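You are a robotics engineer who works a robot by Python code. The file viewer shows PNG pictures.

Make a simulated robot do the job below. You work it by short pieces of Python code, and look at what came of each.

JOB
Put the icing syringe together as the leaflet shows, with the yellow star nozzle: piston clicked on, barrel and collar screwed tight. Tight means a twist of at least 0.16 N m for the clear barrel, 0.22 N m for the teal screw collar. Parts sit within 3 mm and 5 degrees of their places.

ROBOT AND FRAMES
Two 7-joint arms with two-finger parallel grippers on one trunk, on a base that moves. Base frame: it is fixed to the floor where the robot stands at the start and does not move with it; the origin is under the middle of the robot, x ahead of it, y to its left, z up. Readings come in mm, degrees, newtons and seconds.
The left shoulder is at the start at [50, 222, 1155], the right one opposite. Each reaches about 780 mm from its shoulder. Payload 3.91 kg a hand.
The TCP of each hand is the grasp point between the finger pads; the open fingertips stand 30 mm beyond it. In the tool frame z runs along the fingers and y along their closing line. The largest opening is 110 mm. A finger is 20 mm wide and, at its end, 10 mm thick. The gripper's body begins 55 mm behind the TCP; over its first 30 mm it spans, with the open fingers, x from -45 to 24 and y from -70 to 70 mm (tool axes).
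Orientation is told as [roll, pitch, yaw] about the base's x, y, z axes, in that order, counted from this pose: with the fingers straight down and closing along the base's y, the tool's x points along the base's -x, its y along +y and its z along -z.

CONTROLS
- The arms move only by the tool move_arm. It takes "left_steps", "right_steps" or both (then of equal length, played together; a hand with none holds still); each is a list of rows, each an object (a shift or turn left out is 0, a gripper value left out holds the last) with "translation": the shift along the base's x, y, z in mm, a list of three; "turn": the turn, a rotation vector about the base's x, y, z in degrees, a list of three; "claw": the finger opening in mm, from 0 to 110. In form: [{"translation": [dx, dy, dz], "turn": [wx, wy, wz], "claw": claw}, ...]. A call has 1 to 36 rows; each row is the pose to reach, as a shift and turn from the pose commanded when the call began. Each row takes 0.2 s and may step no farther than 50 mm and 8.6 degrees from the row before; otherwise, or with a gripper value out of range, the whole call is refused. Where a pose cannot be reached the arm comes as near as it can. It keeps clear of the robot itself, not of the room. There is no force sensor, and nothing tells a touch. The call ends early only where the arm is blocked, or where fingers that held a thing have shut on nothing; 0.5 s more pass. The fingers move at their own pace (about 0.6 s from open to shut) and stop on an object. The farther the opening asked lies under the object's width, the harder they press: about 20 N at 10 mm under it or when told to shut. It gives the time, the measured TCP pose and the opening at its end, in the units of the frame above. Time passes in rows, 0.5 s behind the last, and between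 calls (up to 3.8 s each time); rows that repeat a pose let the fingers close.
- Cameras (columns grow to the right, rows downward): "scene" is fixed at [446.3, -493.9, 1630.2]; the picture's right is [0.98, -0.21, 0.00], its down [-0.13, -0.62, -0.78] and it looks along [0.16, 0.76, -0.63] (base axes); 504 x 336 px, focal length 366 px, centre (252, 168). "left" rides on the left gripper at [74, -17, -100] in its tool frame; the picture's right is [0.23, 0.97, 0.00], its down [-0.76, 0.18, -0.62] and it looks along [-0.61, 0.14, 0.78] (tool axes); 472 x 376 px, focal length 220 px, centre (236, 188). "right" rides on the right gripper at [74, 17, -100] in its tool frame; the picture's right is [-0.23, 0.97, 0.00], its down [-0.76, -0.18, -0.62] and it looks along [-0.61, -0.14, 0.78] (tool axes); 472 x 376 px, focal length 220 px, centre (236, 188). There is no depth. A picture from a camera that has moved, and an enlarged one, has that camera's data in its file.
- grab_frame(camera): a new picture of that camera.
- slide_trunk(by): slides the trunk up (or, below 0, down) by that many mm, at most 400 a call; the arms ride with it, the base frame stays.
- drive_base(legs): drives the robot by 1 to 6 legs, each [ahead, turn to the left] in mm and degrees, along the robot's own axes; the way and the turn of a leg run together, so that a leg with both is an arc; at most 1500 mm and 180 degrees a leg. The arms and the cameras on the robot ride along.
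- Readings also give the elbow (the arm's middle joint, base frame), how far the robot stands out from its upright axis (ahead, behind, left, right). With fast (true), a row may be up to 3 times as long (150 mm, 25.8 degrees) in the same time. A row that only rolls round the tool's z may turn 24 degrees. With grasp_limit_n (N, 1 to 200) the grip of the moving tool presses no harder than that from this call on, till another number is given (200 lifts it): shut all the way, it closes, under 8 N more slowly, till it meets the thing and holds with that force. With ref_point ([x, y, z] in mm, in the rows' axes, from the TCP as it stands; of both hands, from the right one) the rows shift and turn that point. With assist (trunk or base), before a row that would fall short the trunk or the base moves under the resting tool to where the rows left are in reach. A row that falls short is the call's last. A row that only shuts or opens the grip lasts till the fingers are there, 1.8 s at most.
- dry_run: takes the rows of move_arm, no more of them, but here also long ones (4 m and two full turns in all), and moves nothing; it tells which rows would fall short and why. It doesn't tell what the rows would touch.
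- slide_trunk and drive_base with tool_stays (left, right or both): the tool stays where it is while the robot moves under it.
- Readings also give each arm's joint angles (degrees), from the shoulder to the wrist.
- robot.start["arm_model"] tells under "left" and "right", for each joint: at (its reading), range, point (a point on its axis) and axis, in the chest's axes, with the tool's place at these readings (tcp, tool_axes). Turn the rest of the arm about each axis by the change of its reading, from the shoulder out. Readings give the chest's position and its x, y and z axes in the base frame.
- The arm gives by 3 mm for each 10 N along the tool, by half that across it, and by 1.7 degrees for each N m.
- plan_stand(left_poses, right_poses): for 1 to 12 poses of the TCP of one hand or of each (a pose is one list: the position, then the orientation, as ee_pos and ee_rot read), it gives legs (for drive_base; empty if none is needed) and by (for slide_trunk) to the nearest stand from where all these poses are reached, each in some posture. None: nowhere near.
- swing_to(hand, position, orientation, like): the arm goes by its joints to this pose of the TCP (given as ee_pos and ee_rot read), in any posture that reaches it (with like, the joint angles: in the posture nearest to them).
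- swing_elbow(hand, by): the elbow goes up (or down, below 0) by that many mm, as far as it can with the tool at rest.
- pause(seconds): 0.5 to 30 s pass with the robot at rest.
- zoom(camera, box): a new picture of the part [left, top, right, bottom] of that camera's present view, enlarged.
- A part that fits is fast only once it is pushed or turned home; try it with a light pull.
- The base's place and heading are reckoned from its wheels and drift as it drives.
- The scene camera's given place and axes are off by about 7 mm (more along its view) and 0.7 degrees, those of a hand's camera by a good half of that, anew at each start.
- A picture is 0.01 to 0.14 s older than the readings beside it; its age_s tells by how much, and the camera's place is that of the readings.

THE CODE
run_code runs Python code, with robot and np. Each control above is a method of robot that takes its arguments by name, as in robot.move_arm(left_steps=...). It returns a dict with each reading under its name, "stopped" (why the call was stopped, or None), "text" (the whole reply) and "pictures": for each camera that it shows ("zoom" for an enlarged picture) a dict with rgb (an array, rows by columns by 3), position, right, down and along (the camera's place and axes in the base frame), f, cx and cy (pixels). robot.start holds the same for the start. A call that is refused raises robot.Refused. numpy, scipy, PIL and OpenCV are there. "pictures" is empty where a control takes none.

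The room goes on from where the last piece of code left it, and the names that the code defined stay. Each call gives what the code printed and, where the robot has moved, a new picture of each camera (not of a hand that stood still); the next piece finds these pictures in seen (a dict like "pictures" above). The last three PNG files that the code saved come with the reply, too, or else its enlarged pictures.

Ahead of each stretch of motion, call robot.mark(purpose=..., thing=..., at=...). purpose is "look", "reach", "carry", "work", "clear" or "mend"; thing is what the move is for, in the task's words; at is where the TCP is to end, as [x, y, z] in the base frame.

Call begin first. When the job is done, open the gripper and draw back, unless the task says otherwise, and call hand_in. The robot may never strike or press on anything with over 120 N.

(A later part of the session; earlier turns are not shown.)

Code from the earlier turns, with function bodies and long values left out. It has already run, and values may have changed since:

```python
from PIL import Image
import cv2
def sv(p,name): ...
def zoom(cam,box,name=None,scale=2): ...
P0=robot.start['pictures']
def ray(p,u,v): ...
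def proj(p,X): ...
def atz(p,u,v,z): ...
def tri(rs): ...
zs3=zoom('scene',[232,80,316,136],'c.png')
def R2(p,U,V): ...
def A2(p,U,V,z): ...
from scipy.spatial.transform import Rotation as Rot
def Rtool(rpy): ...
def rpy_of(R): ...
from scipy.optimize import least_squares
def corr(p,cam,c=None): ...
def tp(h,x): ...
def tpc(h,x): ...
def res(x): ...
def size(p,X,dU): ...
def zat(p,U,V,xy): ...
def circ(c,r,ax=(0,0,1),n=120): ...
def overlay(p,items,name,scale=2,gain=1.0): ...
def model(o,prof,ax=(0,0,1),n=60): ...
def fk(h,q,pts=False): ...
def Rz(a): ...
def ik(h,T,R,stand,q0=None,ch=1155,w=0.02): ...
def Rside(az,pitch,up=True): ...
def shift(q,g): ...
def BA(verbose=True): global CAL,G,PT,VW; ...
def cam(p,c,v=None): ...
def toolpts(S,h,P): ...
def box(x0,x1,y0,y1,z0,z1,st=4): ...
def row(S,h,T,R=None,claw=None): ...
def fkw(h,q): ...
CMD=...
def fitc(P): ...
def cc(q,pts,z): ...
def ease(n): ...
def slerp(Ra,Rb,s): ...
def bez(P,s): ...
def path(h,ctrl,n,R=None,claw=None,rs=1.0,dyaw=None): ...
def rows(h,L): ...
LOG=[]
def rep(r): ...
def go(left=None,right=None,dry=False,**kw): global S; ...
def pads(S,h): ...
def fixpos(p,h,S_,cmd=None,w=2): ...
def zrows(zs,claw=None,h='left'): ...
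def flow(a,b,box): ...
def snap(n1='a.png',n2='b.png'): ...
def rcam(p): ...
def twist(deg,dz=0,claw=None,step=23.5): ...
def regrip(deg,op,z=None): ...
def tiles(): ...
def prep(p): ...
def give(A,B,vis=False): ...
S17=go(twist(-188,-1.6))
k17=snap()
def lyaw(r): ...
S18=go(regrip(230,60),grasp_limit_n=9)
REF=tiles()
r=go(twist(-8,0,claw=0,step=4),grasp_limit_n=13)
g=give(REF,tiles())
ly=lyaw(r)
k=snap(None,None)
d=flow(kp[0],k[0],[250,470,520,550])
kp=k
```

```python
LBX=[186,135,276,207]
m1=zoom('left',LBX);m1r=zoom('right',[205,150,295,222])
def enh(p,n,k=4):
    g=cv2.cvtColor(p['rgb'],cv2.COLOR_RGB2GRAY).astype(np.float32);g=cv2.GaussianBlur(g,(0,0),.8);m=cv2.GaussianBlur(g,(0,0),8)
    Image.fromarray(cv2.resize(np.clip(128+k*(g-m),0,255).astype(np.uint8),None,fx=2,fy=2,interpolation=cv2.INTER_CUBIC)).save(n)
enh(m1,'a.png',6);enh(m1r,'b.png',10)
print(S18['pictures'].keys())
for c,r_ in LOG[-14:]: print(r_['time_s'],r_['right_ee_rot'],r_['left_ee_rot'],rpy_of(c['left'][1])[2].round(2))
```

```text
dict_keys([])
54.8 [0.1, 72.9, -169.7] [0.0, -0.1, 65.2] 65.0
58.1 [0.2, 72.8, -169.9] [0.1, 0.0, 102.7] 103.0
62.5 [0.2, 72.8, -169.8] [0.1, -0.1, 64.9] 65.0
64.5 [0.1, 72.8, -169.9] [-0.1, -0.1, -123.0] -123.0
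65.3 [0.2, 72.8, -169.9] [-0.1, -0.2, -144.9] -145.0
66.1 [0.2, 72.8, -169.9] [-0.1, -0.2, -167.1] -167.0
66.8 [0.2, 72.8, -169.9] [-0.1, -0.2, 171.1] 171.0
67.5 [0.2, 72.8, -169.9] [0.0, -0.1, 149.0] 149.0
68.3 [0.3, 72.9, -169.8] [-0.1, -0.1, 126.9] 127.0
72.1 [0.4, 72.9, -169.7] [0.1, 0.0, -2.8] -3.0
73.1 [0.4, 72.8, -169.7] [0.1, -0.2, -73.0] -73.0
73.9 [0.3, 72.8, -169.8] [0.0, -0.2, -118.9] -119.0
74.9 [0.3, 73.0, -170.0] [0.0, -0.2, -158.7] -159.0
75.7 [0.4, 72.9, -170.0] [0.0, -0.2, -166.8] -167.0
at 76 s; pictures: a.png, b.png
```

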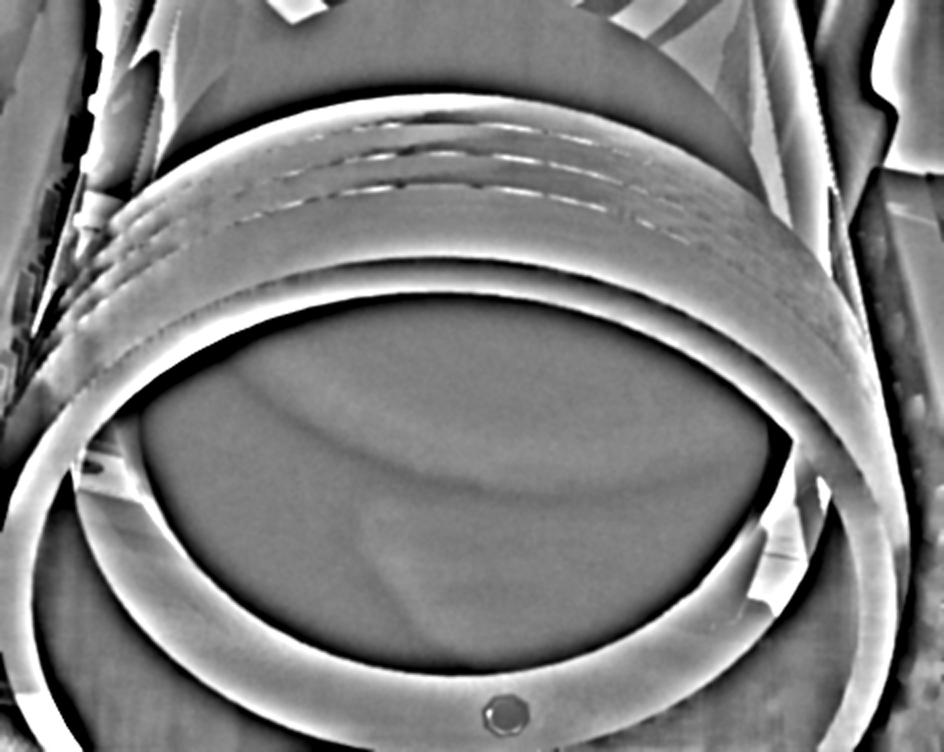

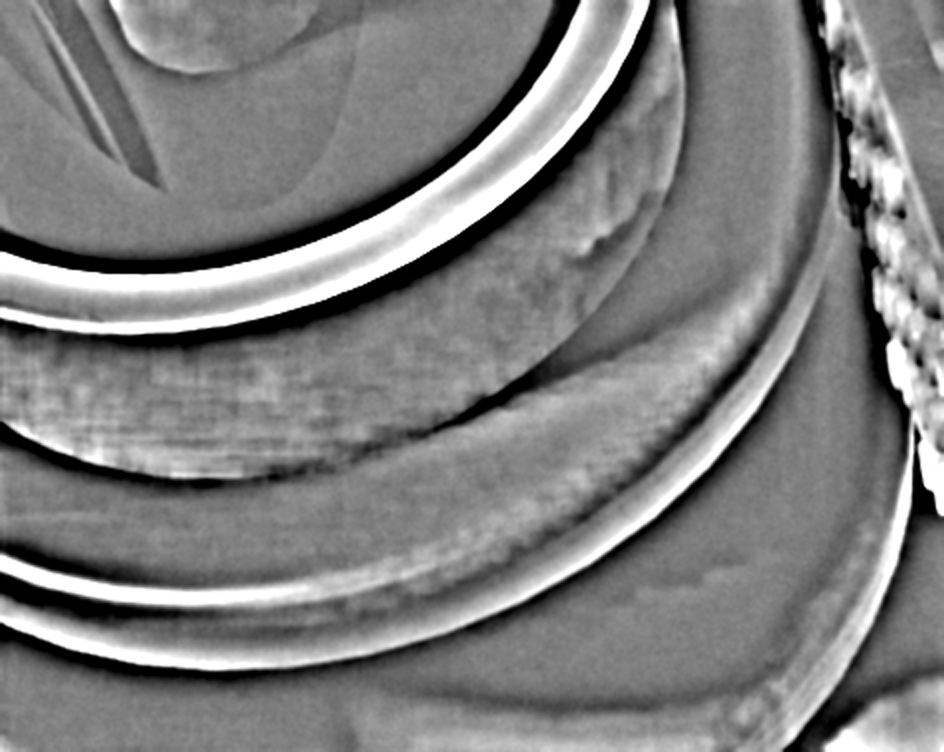

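```python
tprev=tiles();print('before',give(REF[:2],tprev[:2]))
r=go(twist(-11,0,claw=0,step=3),grasp_limit_n=200);tnow=tiles();ly=lyaw(r);k=snap(None,None)
d=flow(kp[0],k[0],[250,470,520,550]);kp=k
print('>>',give(REF[:2],tnow[:2]),give(tprev[:2],tnow[:2]),ly,'ring',d,'turned about',d[1]/.061)
m2=zoom('left',LBX);m2r=zoom('right',[205,150,295,222]);enh(m2,'a.png',6);enh(m2r,'b.png',10)
```

```text
before (array([-0.81, -1.08,  0.32, -0.07, -0.05, -0.49]), 84, 0.76)
left cmd [ 609.3   39.6 1024.3] dpos [ 0.5 -1.   0.5] drot [-0.1 -0.1  1.4] grip 47.1 q [91.8, 26.9, -92.2, 78.5, 91.8, -88.9, -80.9]
right cmd [590.76  36.18 916.85] dpos [ 0.54 -1.48  0.75] drot [-0.12  0.18 -1.29] grip 64.9 q [33.0, 10.8, -58.0, 84.2, -151.2, 21.2, 4.5]
t 76.8 stopped None chest [149.0, 308.4, 1211.9]
>> (array([-0.43, -1.21,  0.1 ,  0.02, -0.06, -1.35]), 84, 1.64) (array([-0.21, -0.63,  0.04,  0.03, -0.09, -0.87]), 80, 0.74) (np.float64(1.4), np.float64(1.52)) ring [-1.1   2.99] turned about 49.06676245517418
at 77 s; pictures: scene, left, a.png, b.png
```

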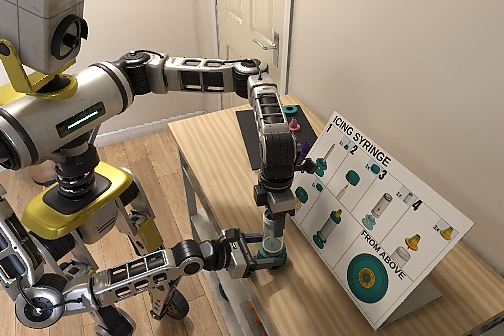

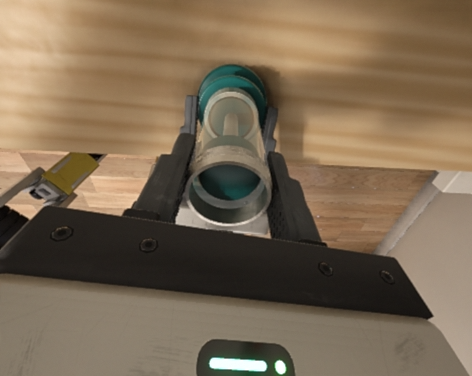

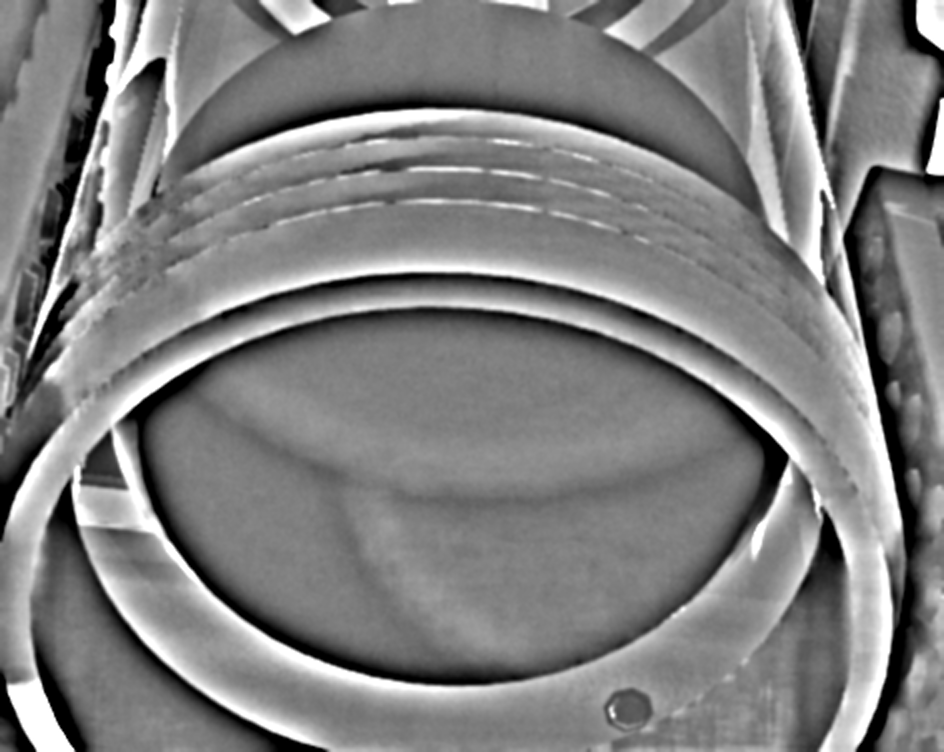

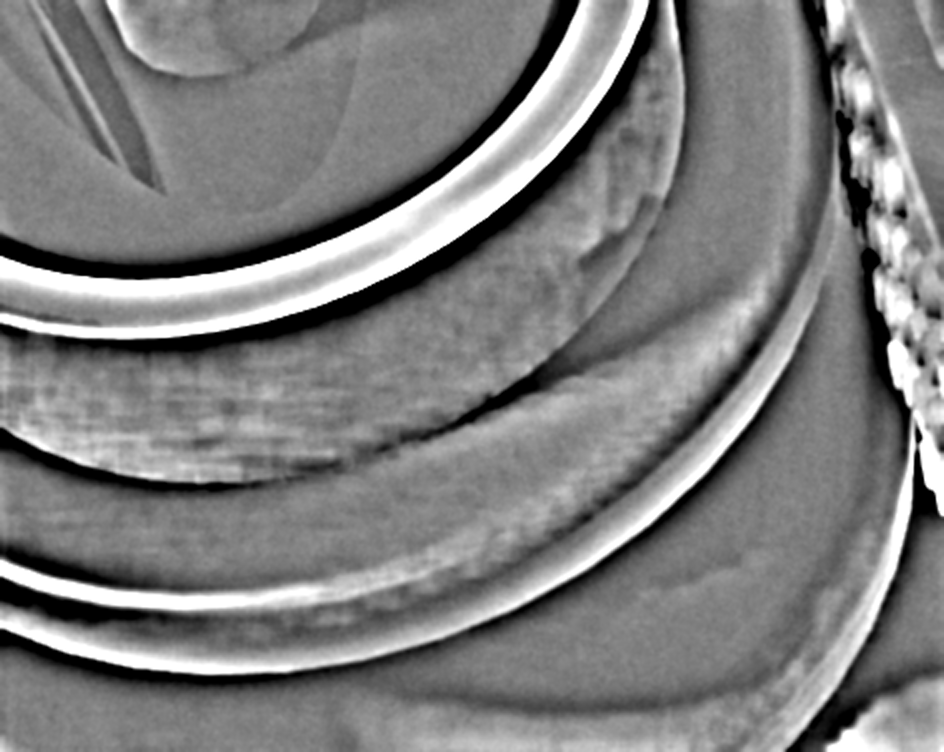

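```python
robot.mark(purpose='clear',thing='clear barrel',at=[609.3,39.6,1024.3])
go(zrows([1024.3],64))
robot.mark(purpose='reach',thing='yellow star nozzle',at=[703.5,482.6,985])
L=path('left',[[609.3,39.6,1150],[609.3,39.6,1150],[620,150,1090],[680,450,1070],[703.5,482.6,1060],[703.5,482.6,985]],20,dyaw=100,claw=64)
L=[(T,R,64 if i<6 else 46) for i,(T,R,c) in enumerate(L)]
print(np.array([l[0] for l in L[:6]]).round(1).T)
go(L,dry=True)
S20=go(L)
nl1=fixpos(zoom('left',[183,80,283,160],'a.png'),'left',S20,CMD['left'][0]);ns1=zoom('scene',[235,200,315,271],'b.png');ns2=zoom('scene',[235,195,315,251],'c.png');k20=snap(None,None)
```

```text
left cmd [ 609.3   39.6 1024.3] dpos [-1.7 -0.5  0. ] drot [-0.1 -0.   0.1] grip 64.5 q [91.7, 27.2, -92.3, 79.2, 91.7, -88.7, -82.0]
right cmd [590.76  36.18 916.85] dpos [ 0.04  0.72 -0.75] drot [0.02 0.21 0.09] grip 64.8 q [34.9, 11.8, -60.2, 83.6, -148.2, 20.0, 3.9]
t 77.3 stopped None chest [149.2, 308.3, 1211.8]
[[ 609.3  609.3  609.5  610.4  613.8  618.9]
 [  39.6   39.8   41.1   48.    72.1  104. ]
 [1037.1 1054.9 1077.1 1102.2 1117.1 1117.6]]
every row is in reach
left cmd [703.5 482.6 985. ] dpos [ 0.   1.  -0.8] drot [0.15 0.24 0.  ] grip 46.2 q [92.6, 105.2, -99.1, 109.6, 87.1, -84.2, -29.2]
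right cmd [590.76  36.18 916.85] dpos [-0.06  0.62 -0.75] drot [0.02 0.21 0.09] grip 64.8 q [34.9, 11.8, -60.2, 83.6, -148.4, 20.1, 4.1]
t 81.8 stopped None chest [149.2, 308.4, 1212.2]
at 82 s; pictures: scene, left, a.png, b.png, c.png
```

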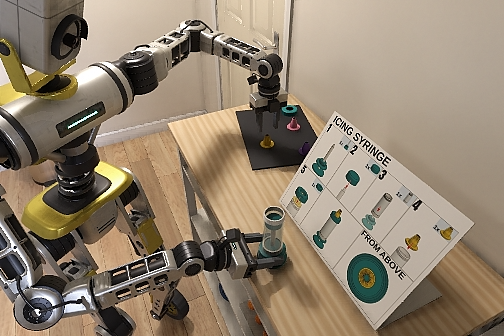

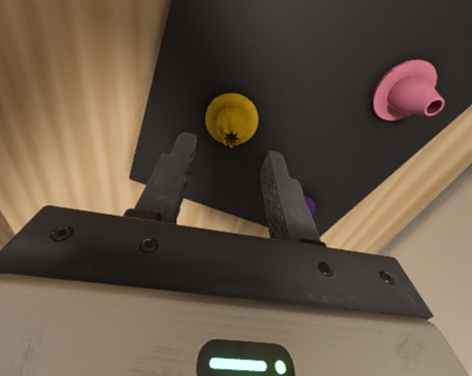

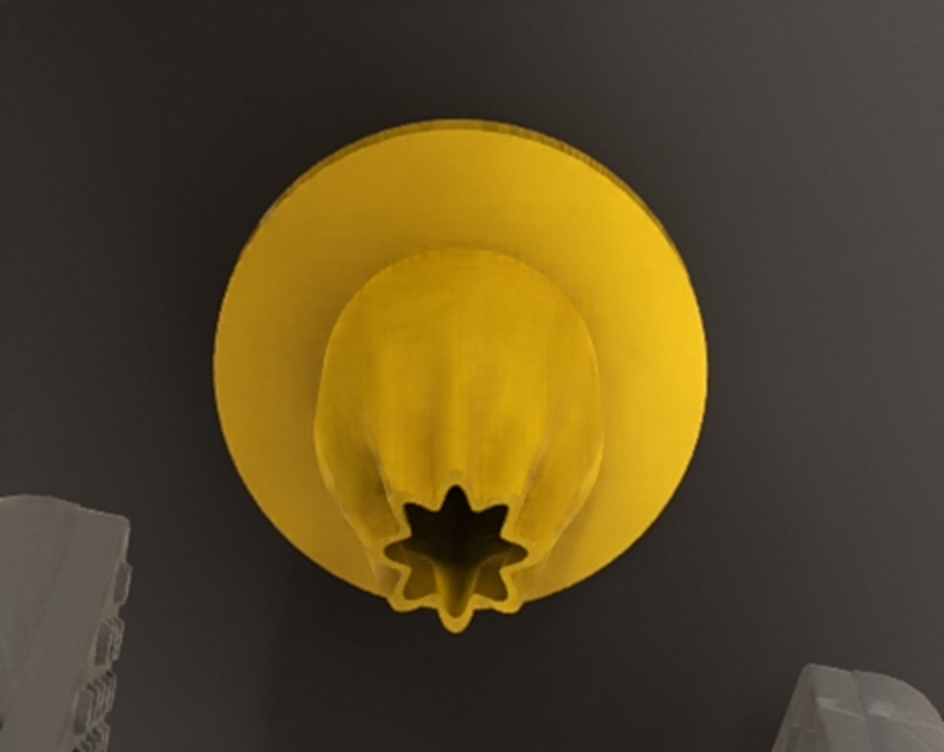

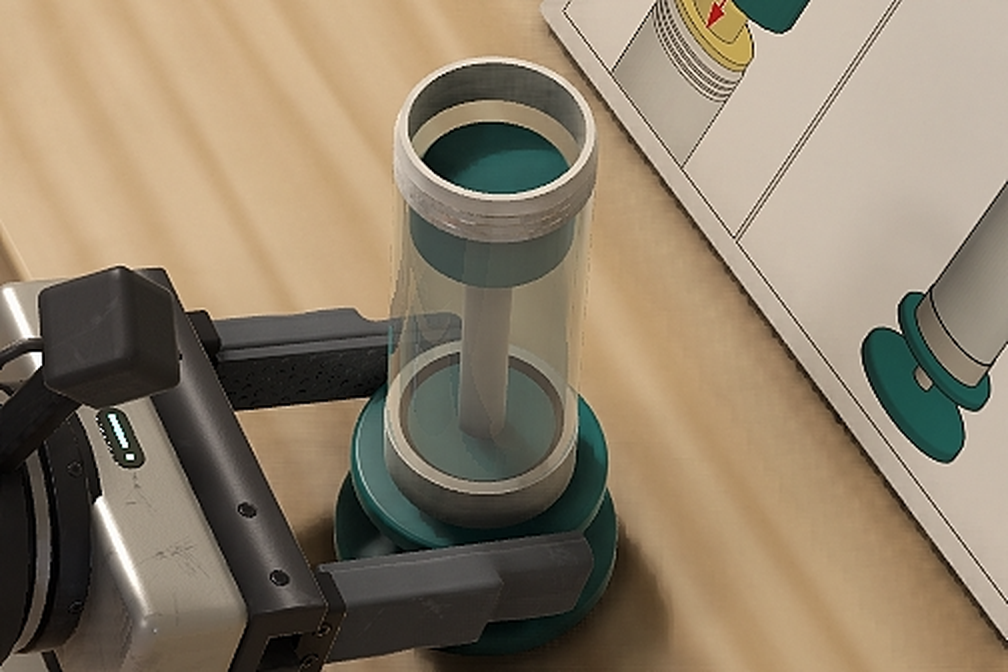

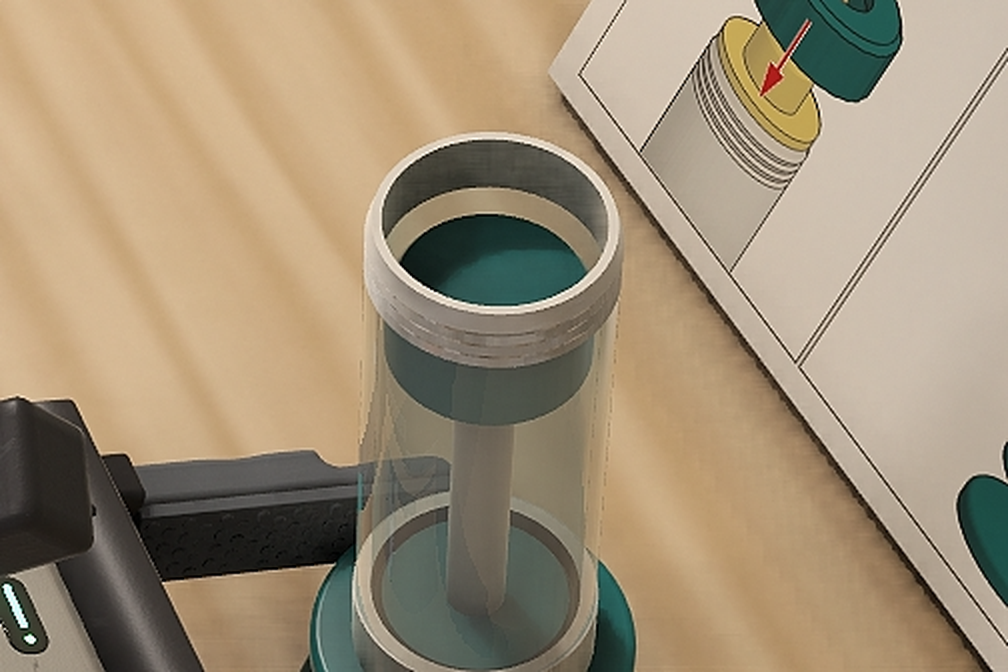

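```python
q=cam(nl1,'left');print(nl1['T'])
cc(q,[(460,128),(214,365),(707,375),(360,588),(560,592)],894.5);N=A2(q,456,553,929.1);print(N)
cc(cam(ns2,'scene'),[(495,139),(495,307),(382,222),(608,224)],1034.3)
assert np.linalg.norm(N[:2]-[703.5,482.6])<2
XY=(N[:2]+[703.5,482.6])/2
robot.mark(purpose='reach',thing='yellow star nozzle',at=[float(XY[0]),float(XY[1]),927])
L=path('left',[[*XY,955],[*XY,927]],6,claw=42);L+=[(L[-1][0],L[-1][1],0)]
S21=go(L,grasp_limit_n=10)
nl2=fixpos(zoom('left',[173,105,293,201],'a.png'),'left',S21,CMD['left'][0]);ns3=zoom('scene',[228,110,312,166],'b.png')
```

```text
[703.87 482.66 984.45]
circle [704.3  482.89 894.5 ] 23.13 0.09
[704.36 482.9  929.1 ]
circle [ 609.58   39.64 1034.3 ] 20.99 0.1
left cmd [703.93 482.75 927.  ] dpos [0.57 0.85 0.2 ] drot [0.17 0.14 0.2 ] grip 24.6 q [87.4, 102.3, -106.2, 106.8, 84.9, -72.1, -28.5]
right cmd [590.76  36.18 916.85] dpos [-0.06  0.62 -0.75] drot [0.02 0.21 0.09] grip 64.8 q [34.9, 11.8, -60.2, 83.6, -148.4, 20.1, 4.1]
t 84.7 stopped None chest [149.2, 308.3, 1212.2]
at 85 s; pictures: scene, left, a.png, b.png
```

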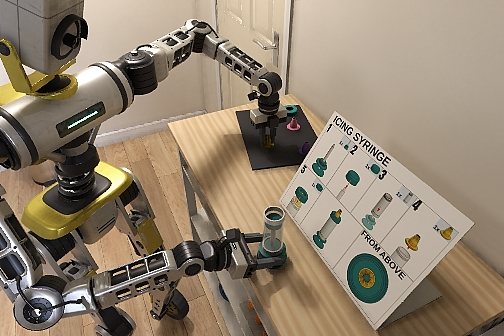

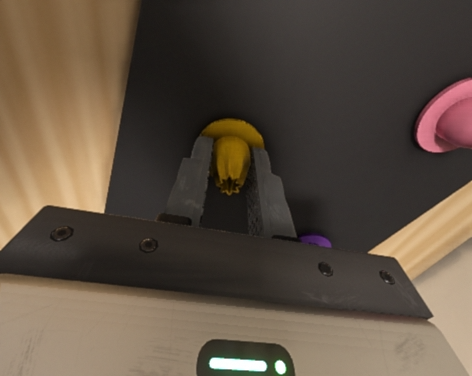

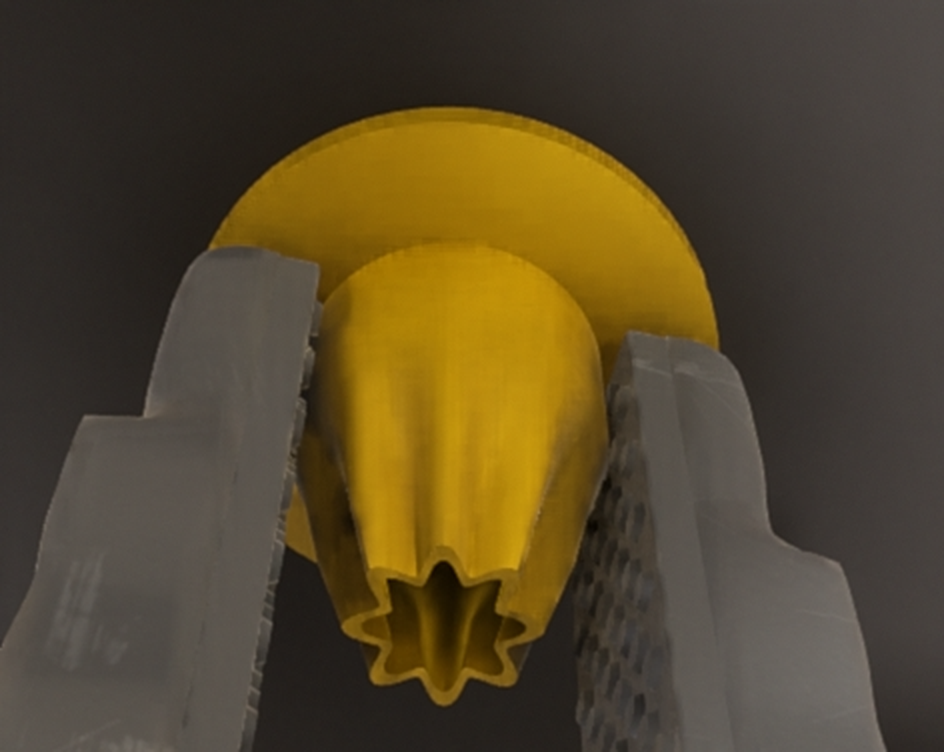

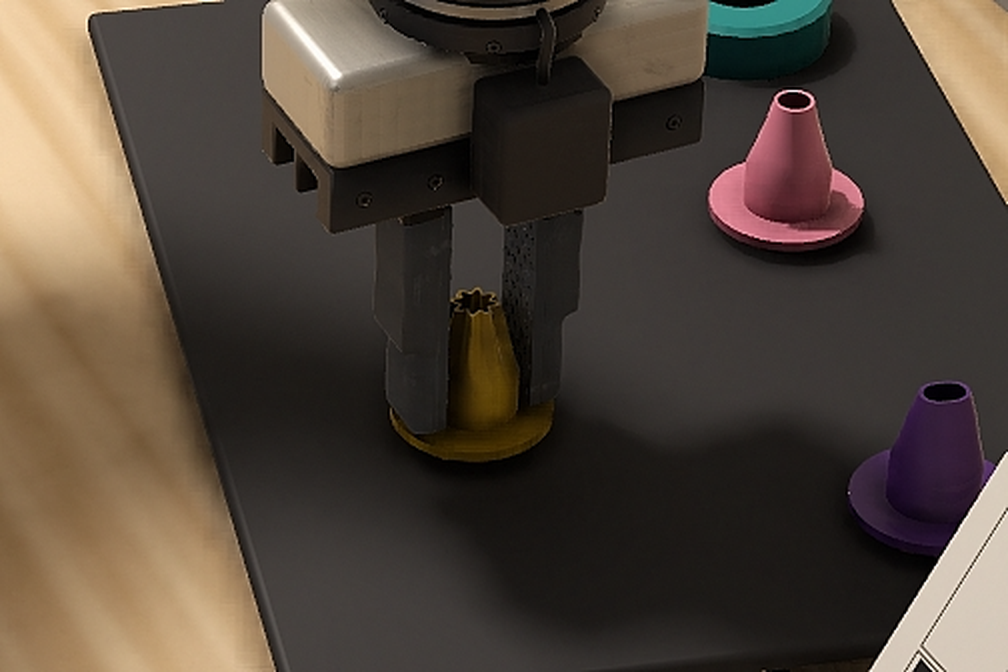

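```python
robot.mark(purpose='carry',thing='yellow star nozzle',at=[609.2,39.6,1085])
L=path('left',[[704,483,1090],[660,380,1120],[609.2,39.6,1135],[609.2,39.6,1085]],19,dyaw=30)
go(L,dry=True)
S22=go(L)
nl3=fixpos(zoom('left',[173,105,293,201],'a.png'),'left',S22,CMD['left'][0]);ns4=zoom('scene',[235,180,315,236],'b.png')
```

```text
every row is in reach
left cmd [ 609.2   39.6 1085. ] dpos [ 0.3 -0.6  0.1] drot [-0.27  0.3   0.2 ] grip 24.6 q [98.3, 26.5, -91.1, 77.1, 96.9, -94.0, 46.9]
right cmd [590.76  36.18 916.85] dpos [ 0.04  0.62 -0.65] drot [-0.02  0.3   0.1 ] grip 64.8 q [34.9, 11.8, -60.3, 83.5, -148.4, 20.0, 4.0]
t 89.0 stopped None chest [147.6, 307.9, 1212.1]
at 89 s; pictures: scene, left, a.png, b.png
```

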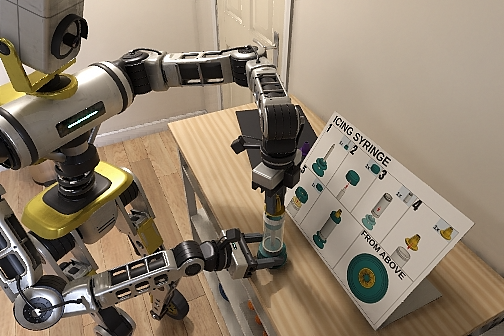

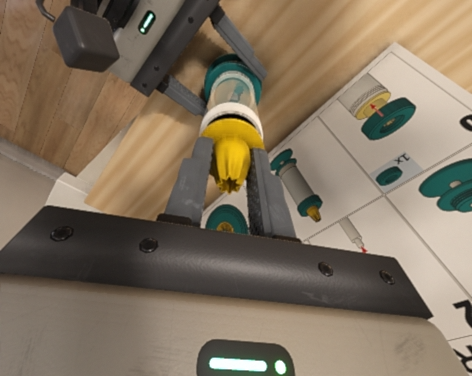

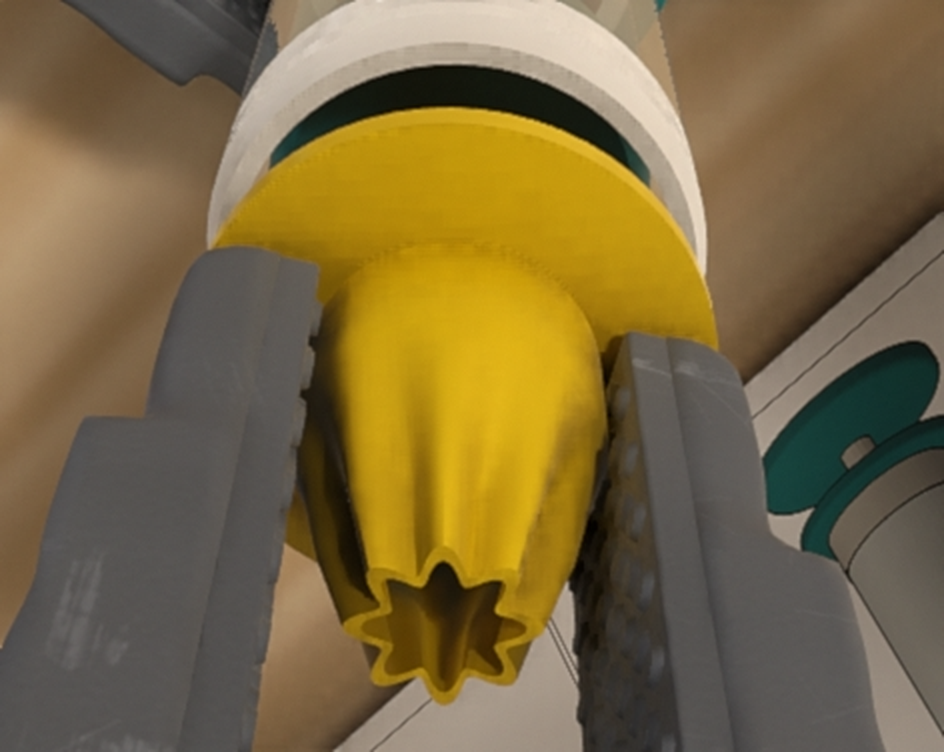

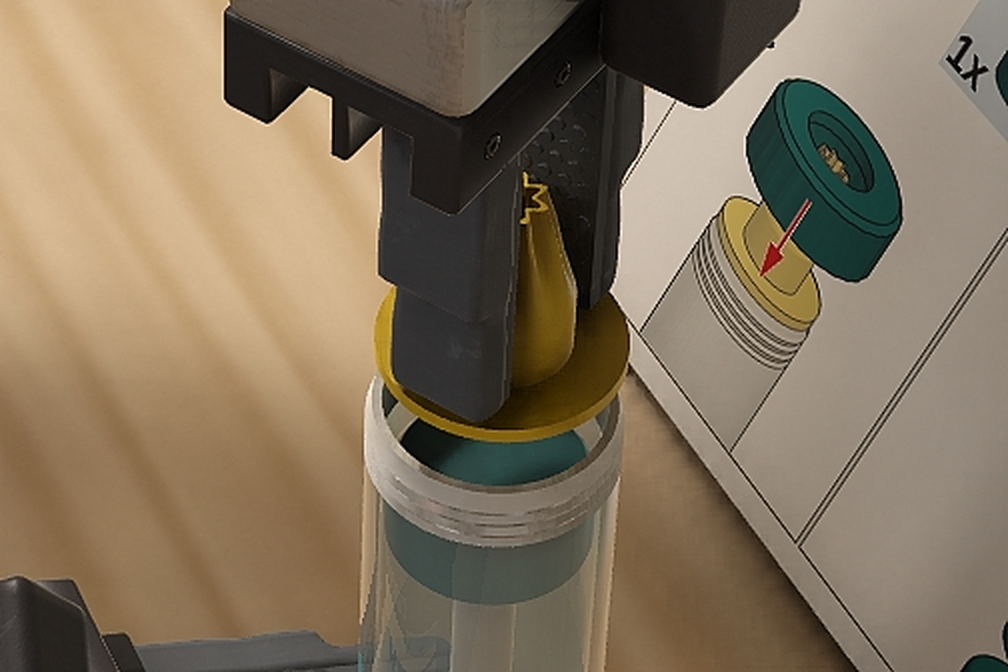

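```python
def fit3(views,c0,r0):
    def f(x):
        return np.array([np.linalg.norm(A2(q,U,V,x[2])[:2]-x[:2])-x[3] for q,pts in views for U,V in pts]+[(x[3]-r0)*.5])
    s=least_squares(f,[*c0,r0]);print('fit',s.x,np.abs(s.fun).max().round(2));return s.x
ql=cam(nl3,'left');qs=cam(ns4,'scene')
nf=fit3([(ql,[(450,123),(300,162),(600,168),(222,243),(713,330),(300,550)]),(qs,[(374,333),(630,337),(502,431),(420,404),(590,402)])],[609.6,39.6,1052.5],23.1)
bt=fit3([(ql,[(450,65),(272,155),(650,178),(350,89),(560,91)]),(qs,[(495,487),(382,402),(608,404)]),(cam(ns2,'scene'),[(495,139)])],[609.6,39.6,1034.3],20.9)
print('tip',A2(ql,443,627,nf[2]+34.7))
d=bt[:2]-nf[:2];print(d)
if np.linalg.norm(d)<1.6:
    XY=CMD['left'][0][:2]+d;zt=1085-(nf[2]-2.8-bt[2])-1.0
    robot.mark(purpose='carry',thing='yellow star nozzle',at=[float(XY[0]),float(XY[1]),float(zt)])
    S23=go([(np.array([*XY,z]),CMD['left'][1],None) for z in (1082,1078,1074.5,1071.5,zt)])
    nl4=fixpos(zoom('left',[173,105,293,201],'a.png'),'left',S23);ns5=zoom('scene',[235,180,315,236],'b.png')
    print(flow(ns4,ns5,[500,330,640,445]))
```

```text
fit [ 609.61   38.97 1052.41   23.04] 0.71
fit [ 609.2    39.04 1034.96   21.02] 0.35
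tip [ 609.23   39.09 1087.11]
[-0.41  0.08]
left cmd [ 608.79   39.68 1069.34] dpos [0.51 0.22 2.16] drot [-0.2   0.22  0.1 ] grip 24.6 q [96.8, 26.9, -91.5, 78.0, 95.8, -92.6, 47.2]
right cmd [590.76  36.18 916.85] dpos [-0.06  0.62 -0.75] drot [0.02 0.21 0.09] grip 64.8 q [34.9, 11.8, -60.3, 83.5, -148.4, 19.9, 4.0]
t 90.1 stopped None chest [147.4, 307.8, 1212.1]
[-7.22 51.67]
at 90 s; pictures: scene, left, a.png, b.png
```

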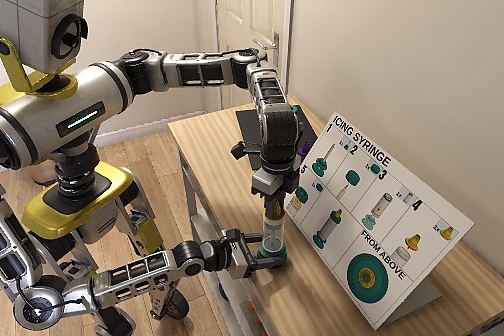

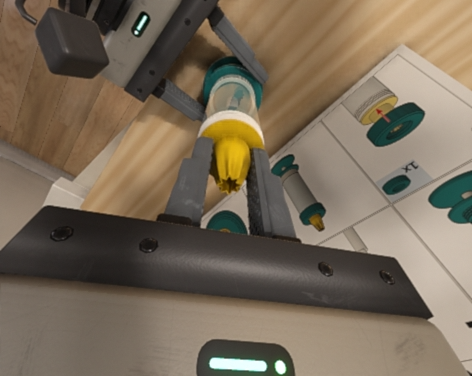

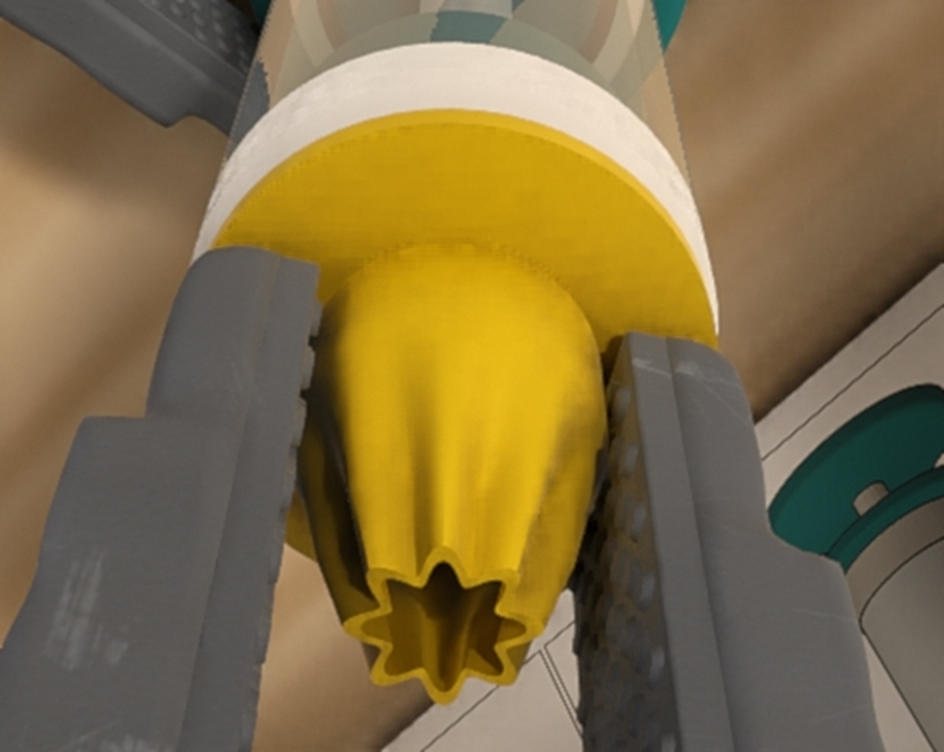

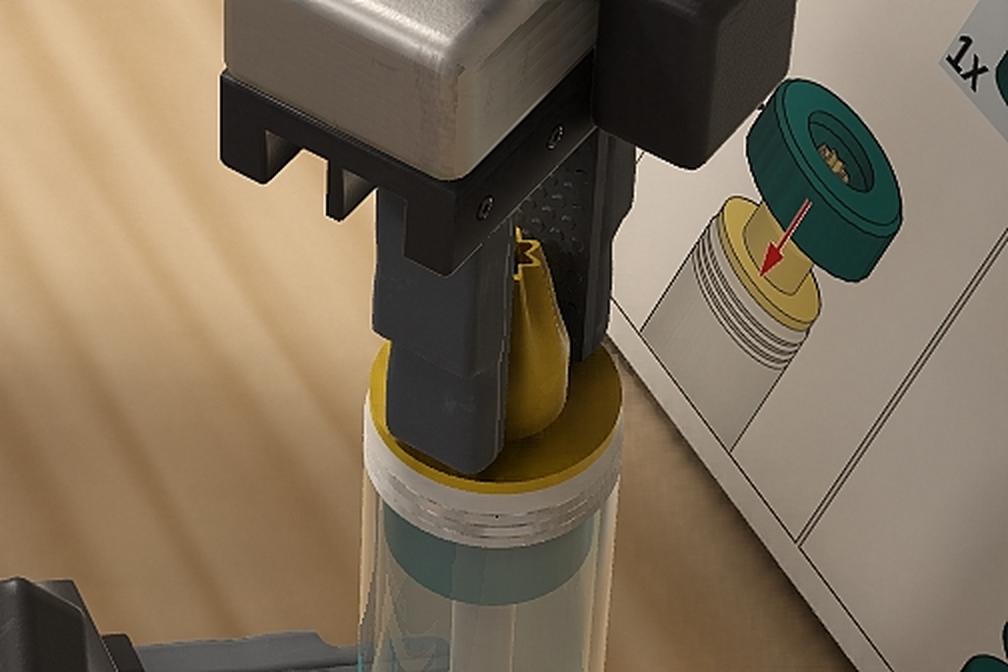

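```python
robot.mark(purpose='clear',thing='yellow star nozzle',at=[float(v) for v in CMD['left'][0]])
go(zrows([1071],50))
robot.mark(purpose='reach',thing='teal screw collar',at=[838.3,673.6,980])
x,y=CMD['left'][0][:2]
L=path('left',[[x,y,1180],[x,y,1170],[620,250,1120],[700,560,1070],[838.3,673.6,1060],[838.3,673.6,980]],24,dyaw=115,claw=50)
L=[(T,R,50 if i<3 else 78) for i,(T,R,c) in enumerate(L)]
print(np.array([l[0] for l in L]).round().T)
go(L,dry=True)
S24=go(L)
cl1=fixpos(zoom('left',[178,75,288,163],'a.png'),'left',S24,CMD['left'][0]);cs1=zoom('scene',[235,185,315,241],'b.png')
```

```text
left cmd [ 608.79   39.68 1071.  ] dpos [0.51 0.22 0.3 ] drot [-0.19  0.36  0.1 ] grip 50.3 q [96.8, 26.9, -91.5, 78.0, 95.8, -92.7, 47.2]
right cmd [590.76  36.18 916.85] dpos [-0.06  0.62 -0.75] drot [0.02 0.21 0.09] grip 64.8 q [34.9, 11.8, -60.3, 83.5, -148.4, 19.9, 4.0]
t 90.8 stopped None chest [147.5, 307.8, 1212.1]
[[ 609.  609.  609.  612.  616.  621.  628.  635.  644.  654.  666.  678.  692.  706.  721.  737.  754.  770.  787.  803.  817.  829.  837.  838.]
 [  40.   40.   46.   66.   96.  130.  165.  202.  241.  281.  321.  362.  402.  441.  479.  515.  548.  580.  607.  631.  651.  665.  672.  674.]
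 [1085. 1104. 1126. 1142. 1146. 1144. 1139. 1134. 1127. 1120. 1112. 1105. 1097. 1089. 1081. 1072. 1064. 1055. 1046. 1035. 1023. 1009.  994.  980.]]
every row is in reach
left cmd [838.3 673.6 980. ] dpos [1.  0.1 0. ] drot [-0.08 -0.18 -0.1 ] grip 77.4 q [96.8, 91.9, -107.6, 45.6, 97.5, -82.0, 64.3]
right cmd [590.76  36.18 916.85] dpos [-0.06  0.62 -0.75] drot [ 0.02  0.21 -0.01] grip 64.8 q [34.9, 11.8, -60.2, 83.7, -148.4, 20.1, 4.1]
t 96.1 stopped None chest [148.2, 308.1, 1211.4]
at 96 s; pictures: scene, left, a.png, b.png
```

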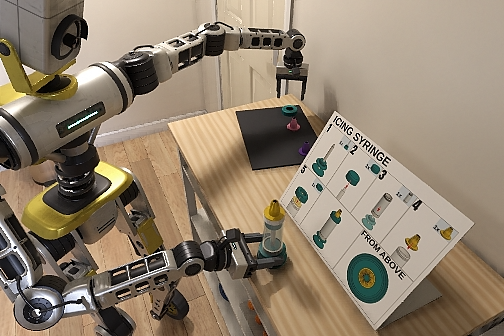

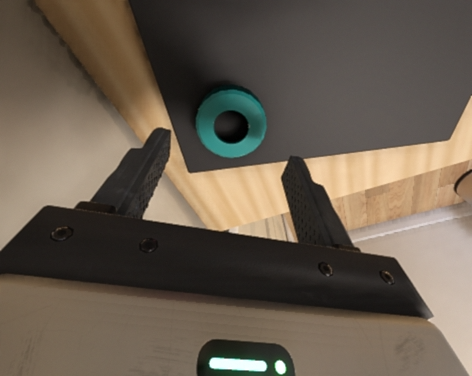

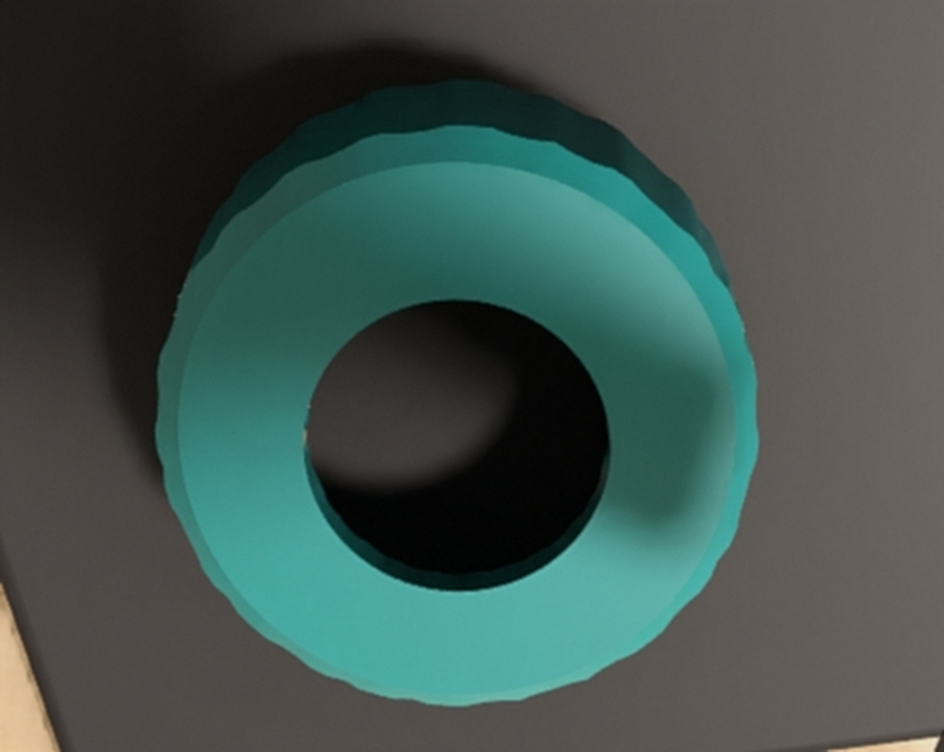

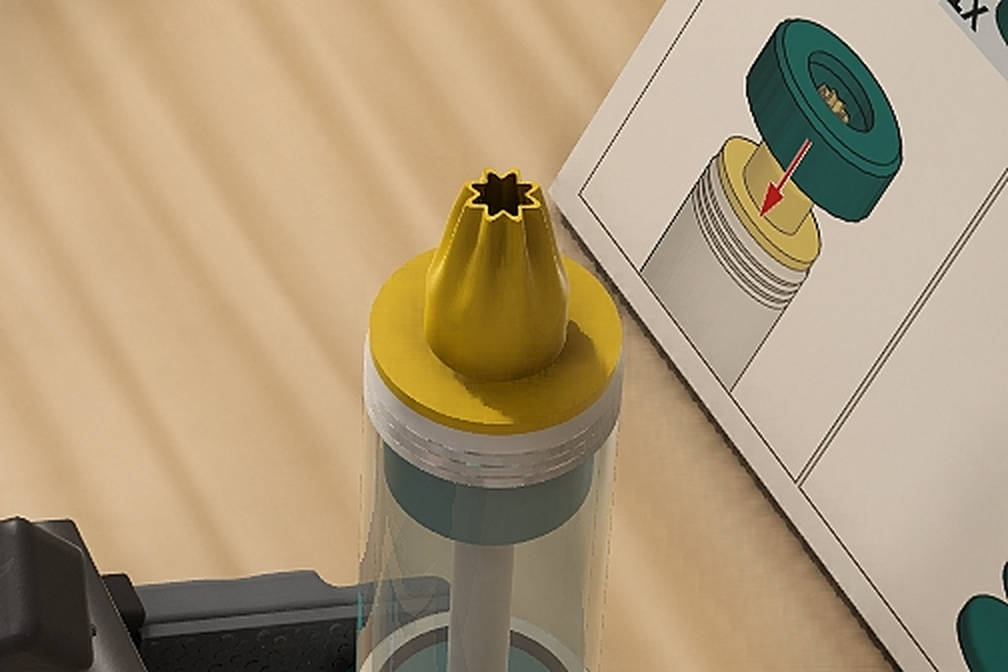

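```python
q=cam(cl1,'left');print(cl1['T'])
ct=fit3([(q,[(456,299),(304,442),(610,445),(457,591)]),(cam(zs3,'scene'),[(646,344),(739,344),(692,320),(692,367)])],[838,673.5,904],14.8)
for z in(885,887,889): cc(q,[(460,80),(300,125),(615,127),(700,215),(215,215)],z)
assert np.linalg.norm(ct[:2]-[838.3,673.6])<3 and abs(ct[2]-904.5)<2.5
XY=ct[:2]-(cl1['T']-CMD['left'][0])[:2]*.5
robot.mark(purpose='reach',thing='teal screw collar',at=[float(XY[0]),float(XY[1]),920])
L=path('left',[[*XY,950],[*XY,920]],6,claw=74);L+=[(L[-1][0],L[-1][1],0)]
S25=go(L,grasp_limit_n=13)
cl2=fixpos(zoom('left',[160,95,305,211],'a.png'),'left',S25,CMD['left'][0]);cs2=zoom('scene',[250,75,334,131],'b.png')
```

```text
[838.7  673.65 979.76]
fit [838.56 673.54 904.4   14.79] 0.48
circle [839.1  673.91 885.  ] 29.56 0.05
circle [838.93 673.14 887.  ] 29.25 0.05
circle [838.75 672.38 889.  ] 28.94 0.05
left cmd [838.36 673.51 920.  ] dpos [-0.46 -1.11  1.  ] drot [-0.01  0.22  0.1 ] grip 57.6 q [84.9, 86.7, -116.3, 40.1, 114.9, -70.4, 60.1]
right cmd [590.76  36.18 916.85] dpos [-0.06  0.62 -0.75] drot [0.02 0.21 0.09] grip 64.8 q [34.9, 11.8, -60.2, 83.7, -148.4, 20.1, 4.1]
t 98.8 stopped None chest [148.2, 308.0, 1211.4]
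at 99 s; pictures: scene, left, a.png, b.png
```

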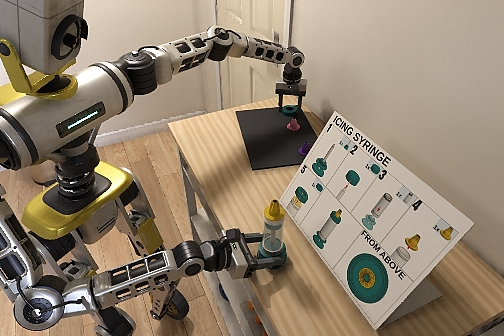

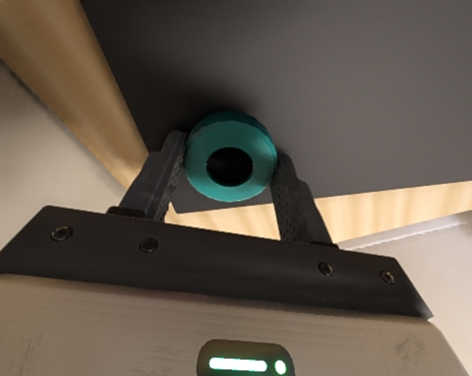

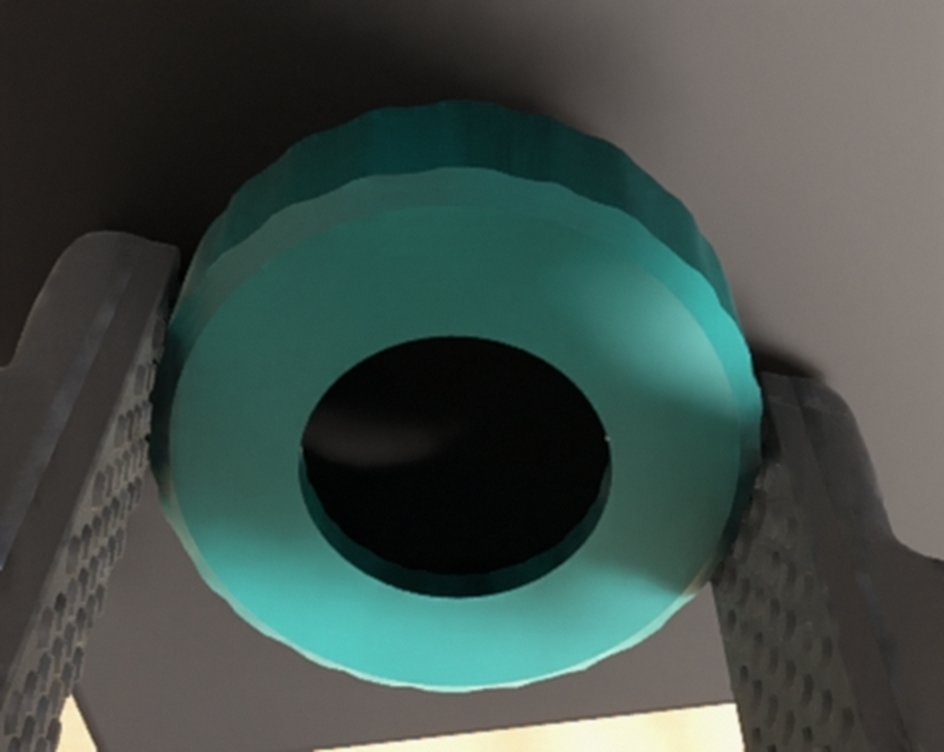

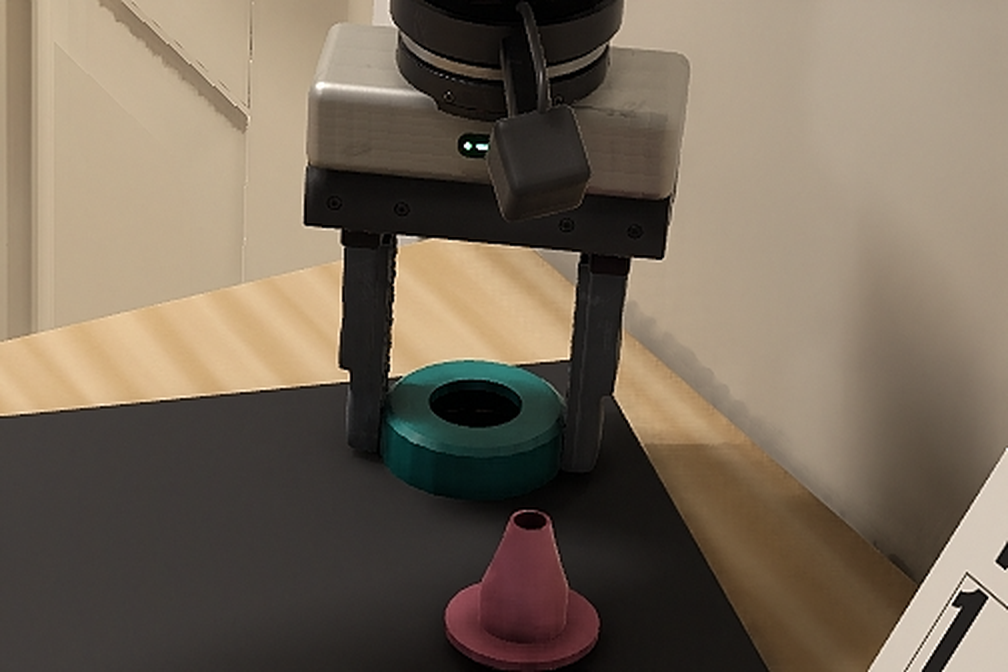

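```python
robot.mark(purpose='carry',thing='teal screw collar',at=[609.0,39.6,1115])
L=path('left',[[835,672,1080],[720,600,1100],[620,300,1150],[609,39.6,1175],[609,39.6,1115]],24)
print(np.array([l[0] for l in L]).round().T)
go(L,dry=True)
S26=go(L)
CB=[160,85,305,201];CSB=[235,175,315,231]
cl3=fixpos(zoom('left',CB,'a.png'),'left',S26,CMD['left'][0]);cs3=zoom('scene',CSB,'b.png');cl3b=fixpos(zoom('left',[185,45,285,125],'c.png'),'left',S26,CMD['left'][0])
```

```text
[[ 838.  835.  831.  822.  808.  792.  774.  755.  738.  720.  704.  689.  676.  663.  652.  642.  634.  627.  621.  616.  613.  611.  609.  609.]
 [ 673.  672.  668.  659.  645.  623.  596.  565.  530.  493.  454.  414.  373.  332.  291.  251.  213.  177.  143.  112.   85.   62.   45.   40.]
 [ 934.  953.  976. 1000. 1025. 1046. 1064. 1079. 1091. 1102. 1111. 1119. 1126. 1132. 1137. 1141. 1144. 1146. 1146. 1145. 1142. 1137. 1128. 1115.]]
every row is in reach
left cmd [ 609.    39.6 1115. ] dpos [-1.  -0.9 -0.6] drot [-0.05  0.13  0.1 ] grip 57.6 q [101.5, 25.8, -90.4, 75.7, 99.0, -96.9, 161.4]
right cmd [590.76  36.18 916.85] dpos [ 0.04  0.62 -0.75] drot [0.02 0.21 0.09] grip 64.8 q [34.9, 11.8, -60.2, 83.6, -148.4, 20.0, 4.0]
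t 104.0 stopped None chest [148.3, 308.0, 1211.9]
at 104 s; pictures: scene, left, a.png, b.png, c.png
```

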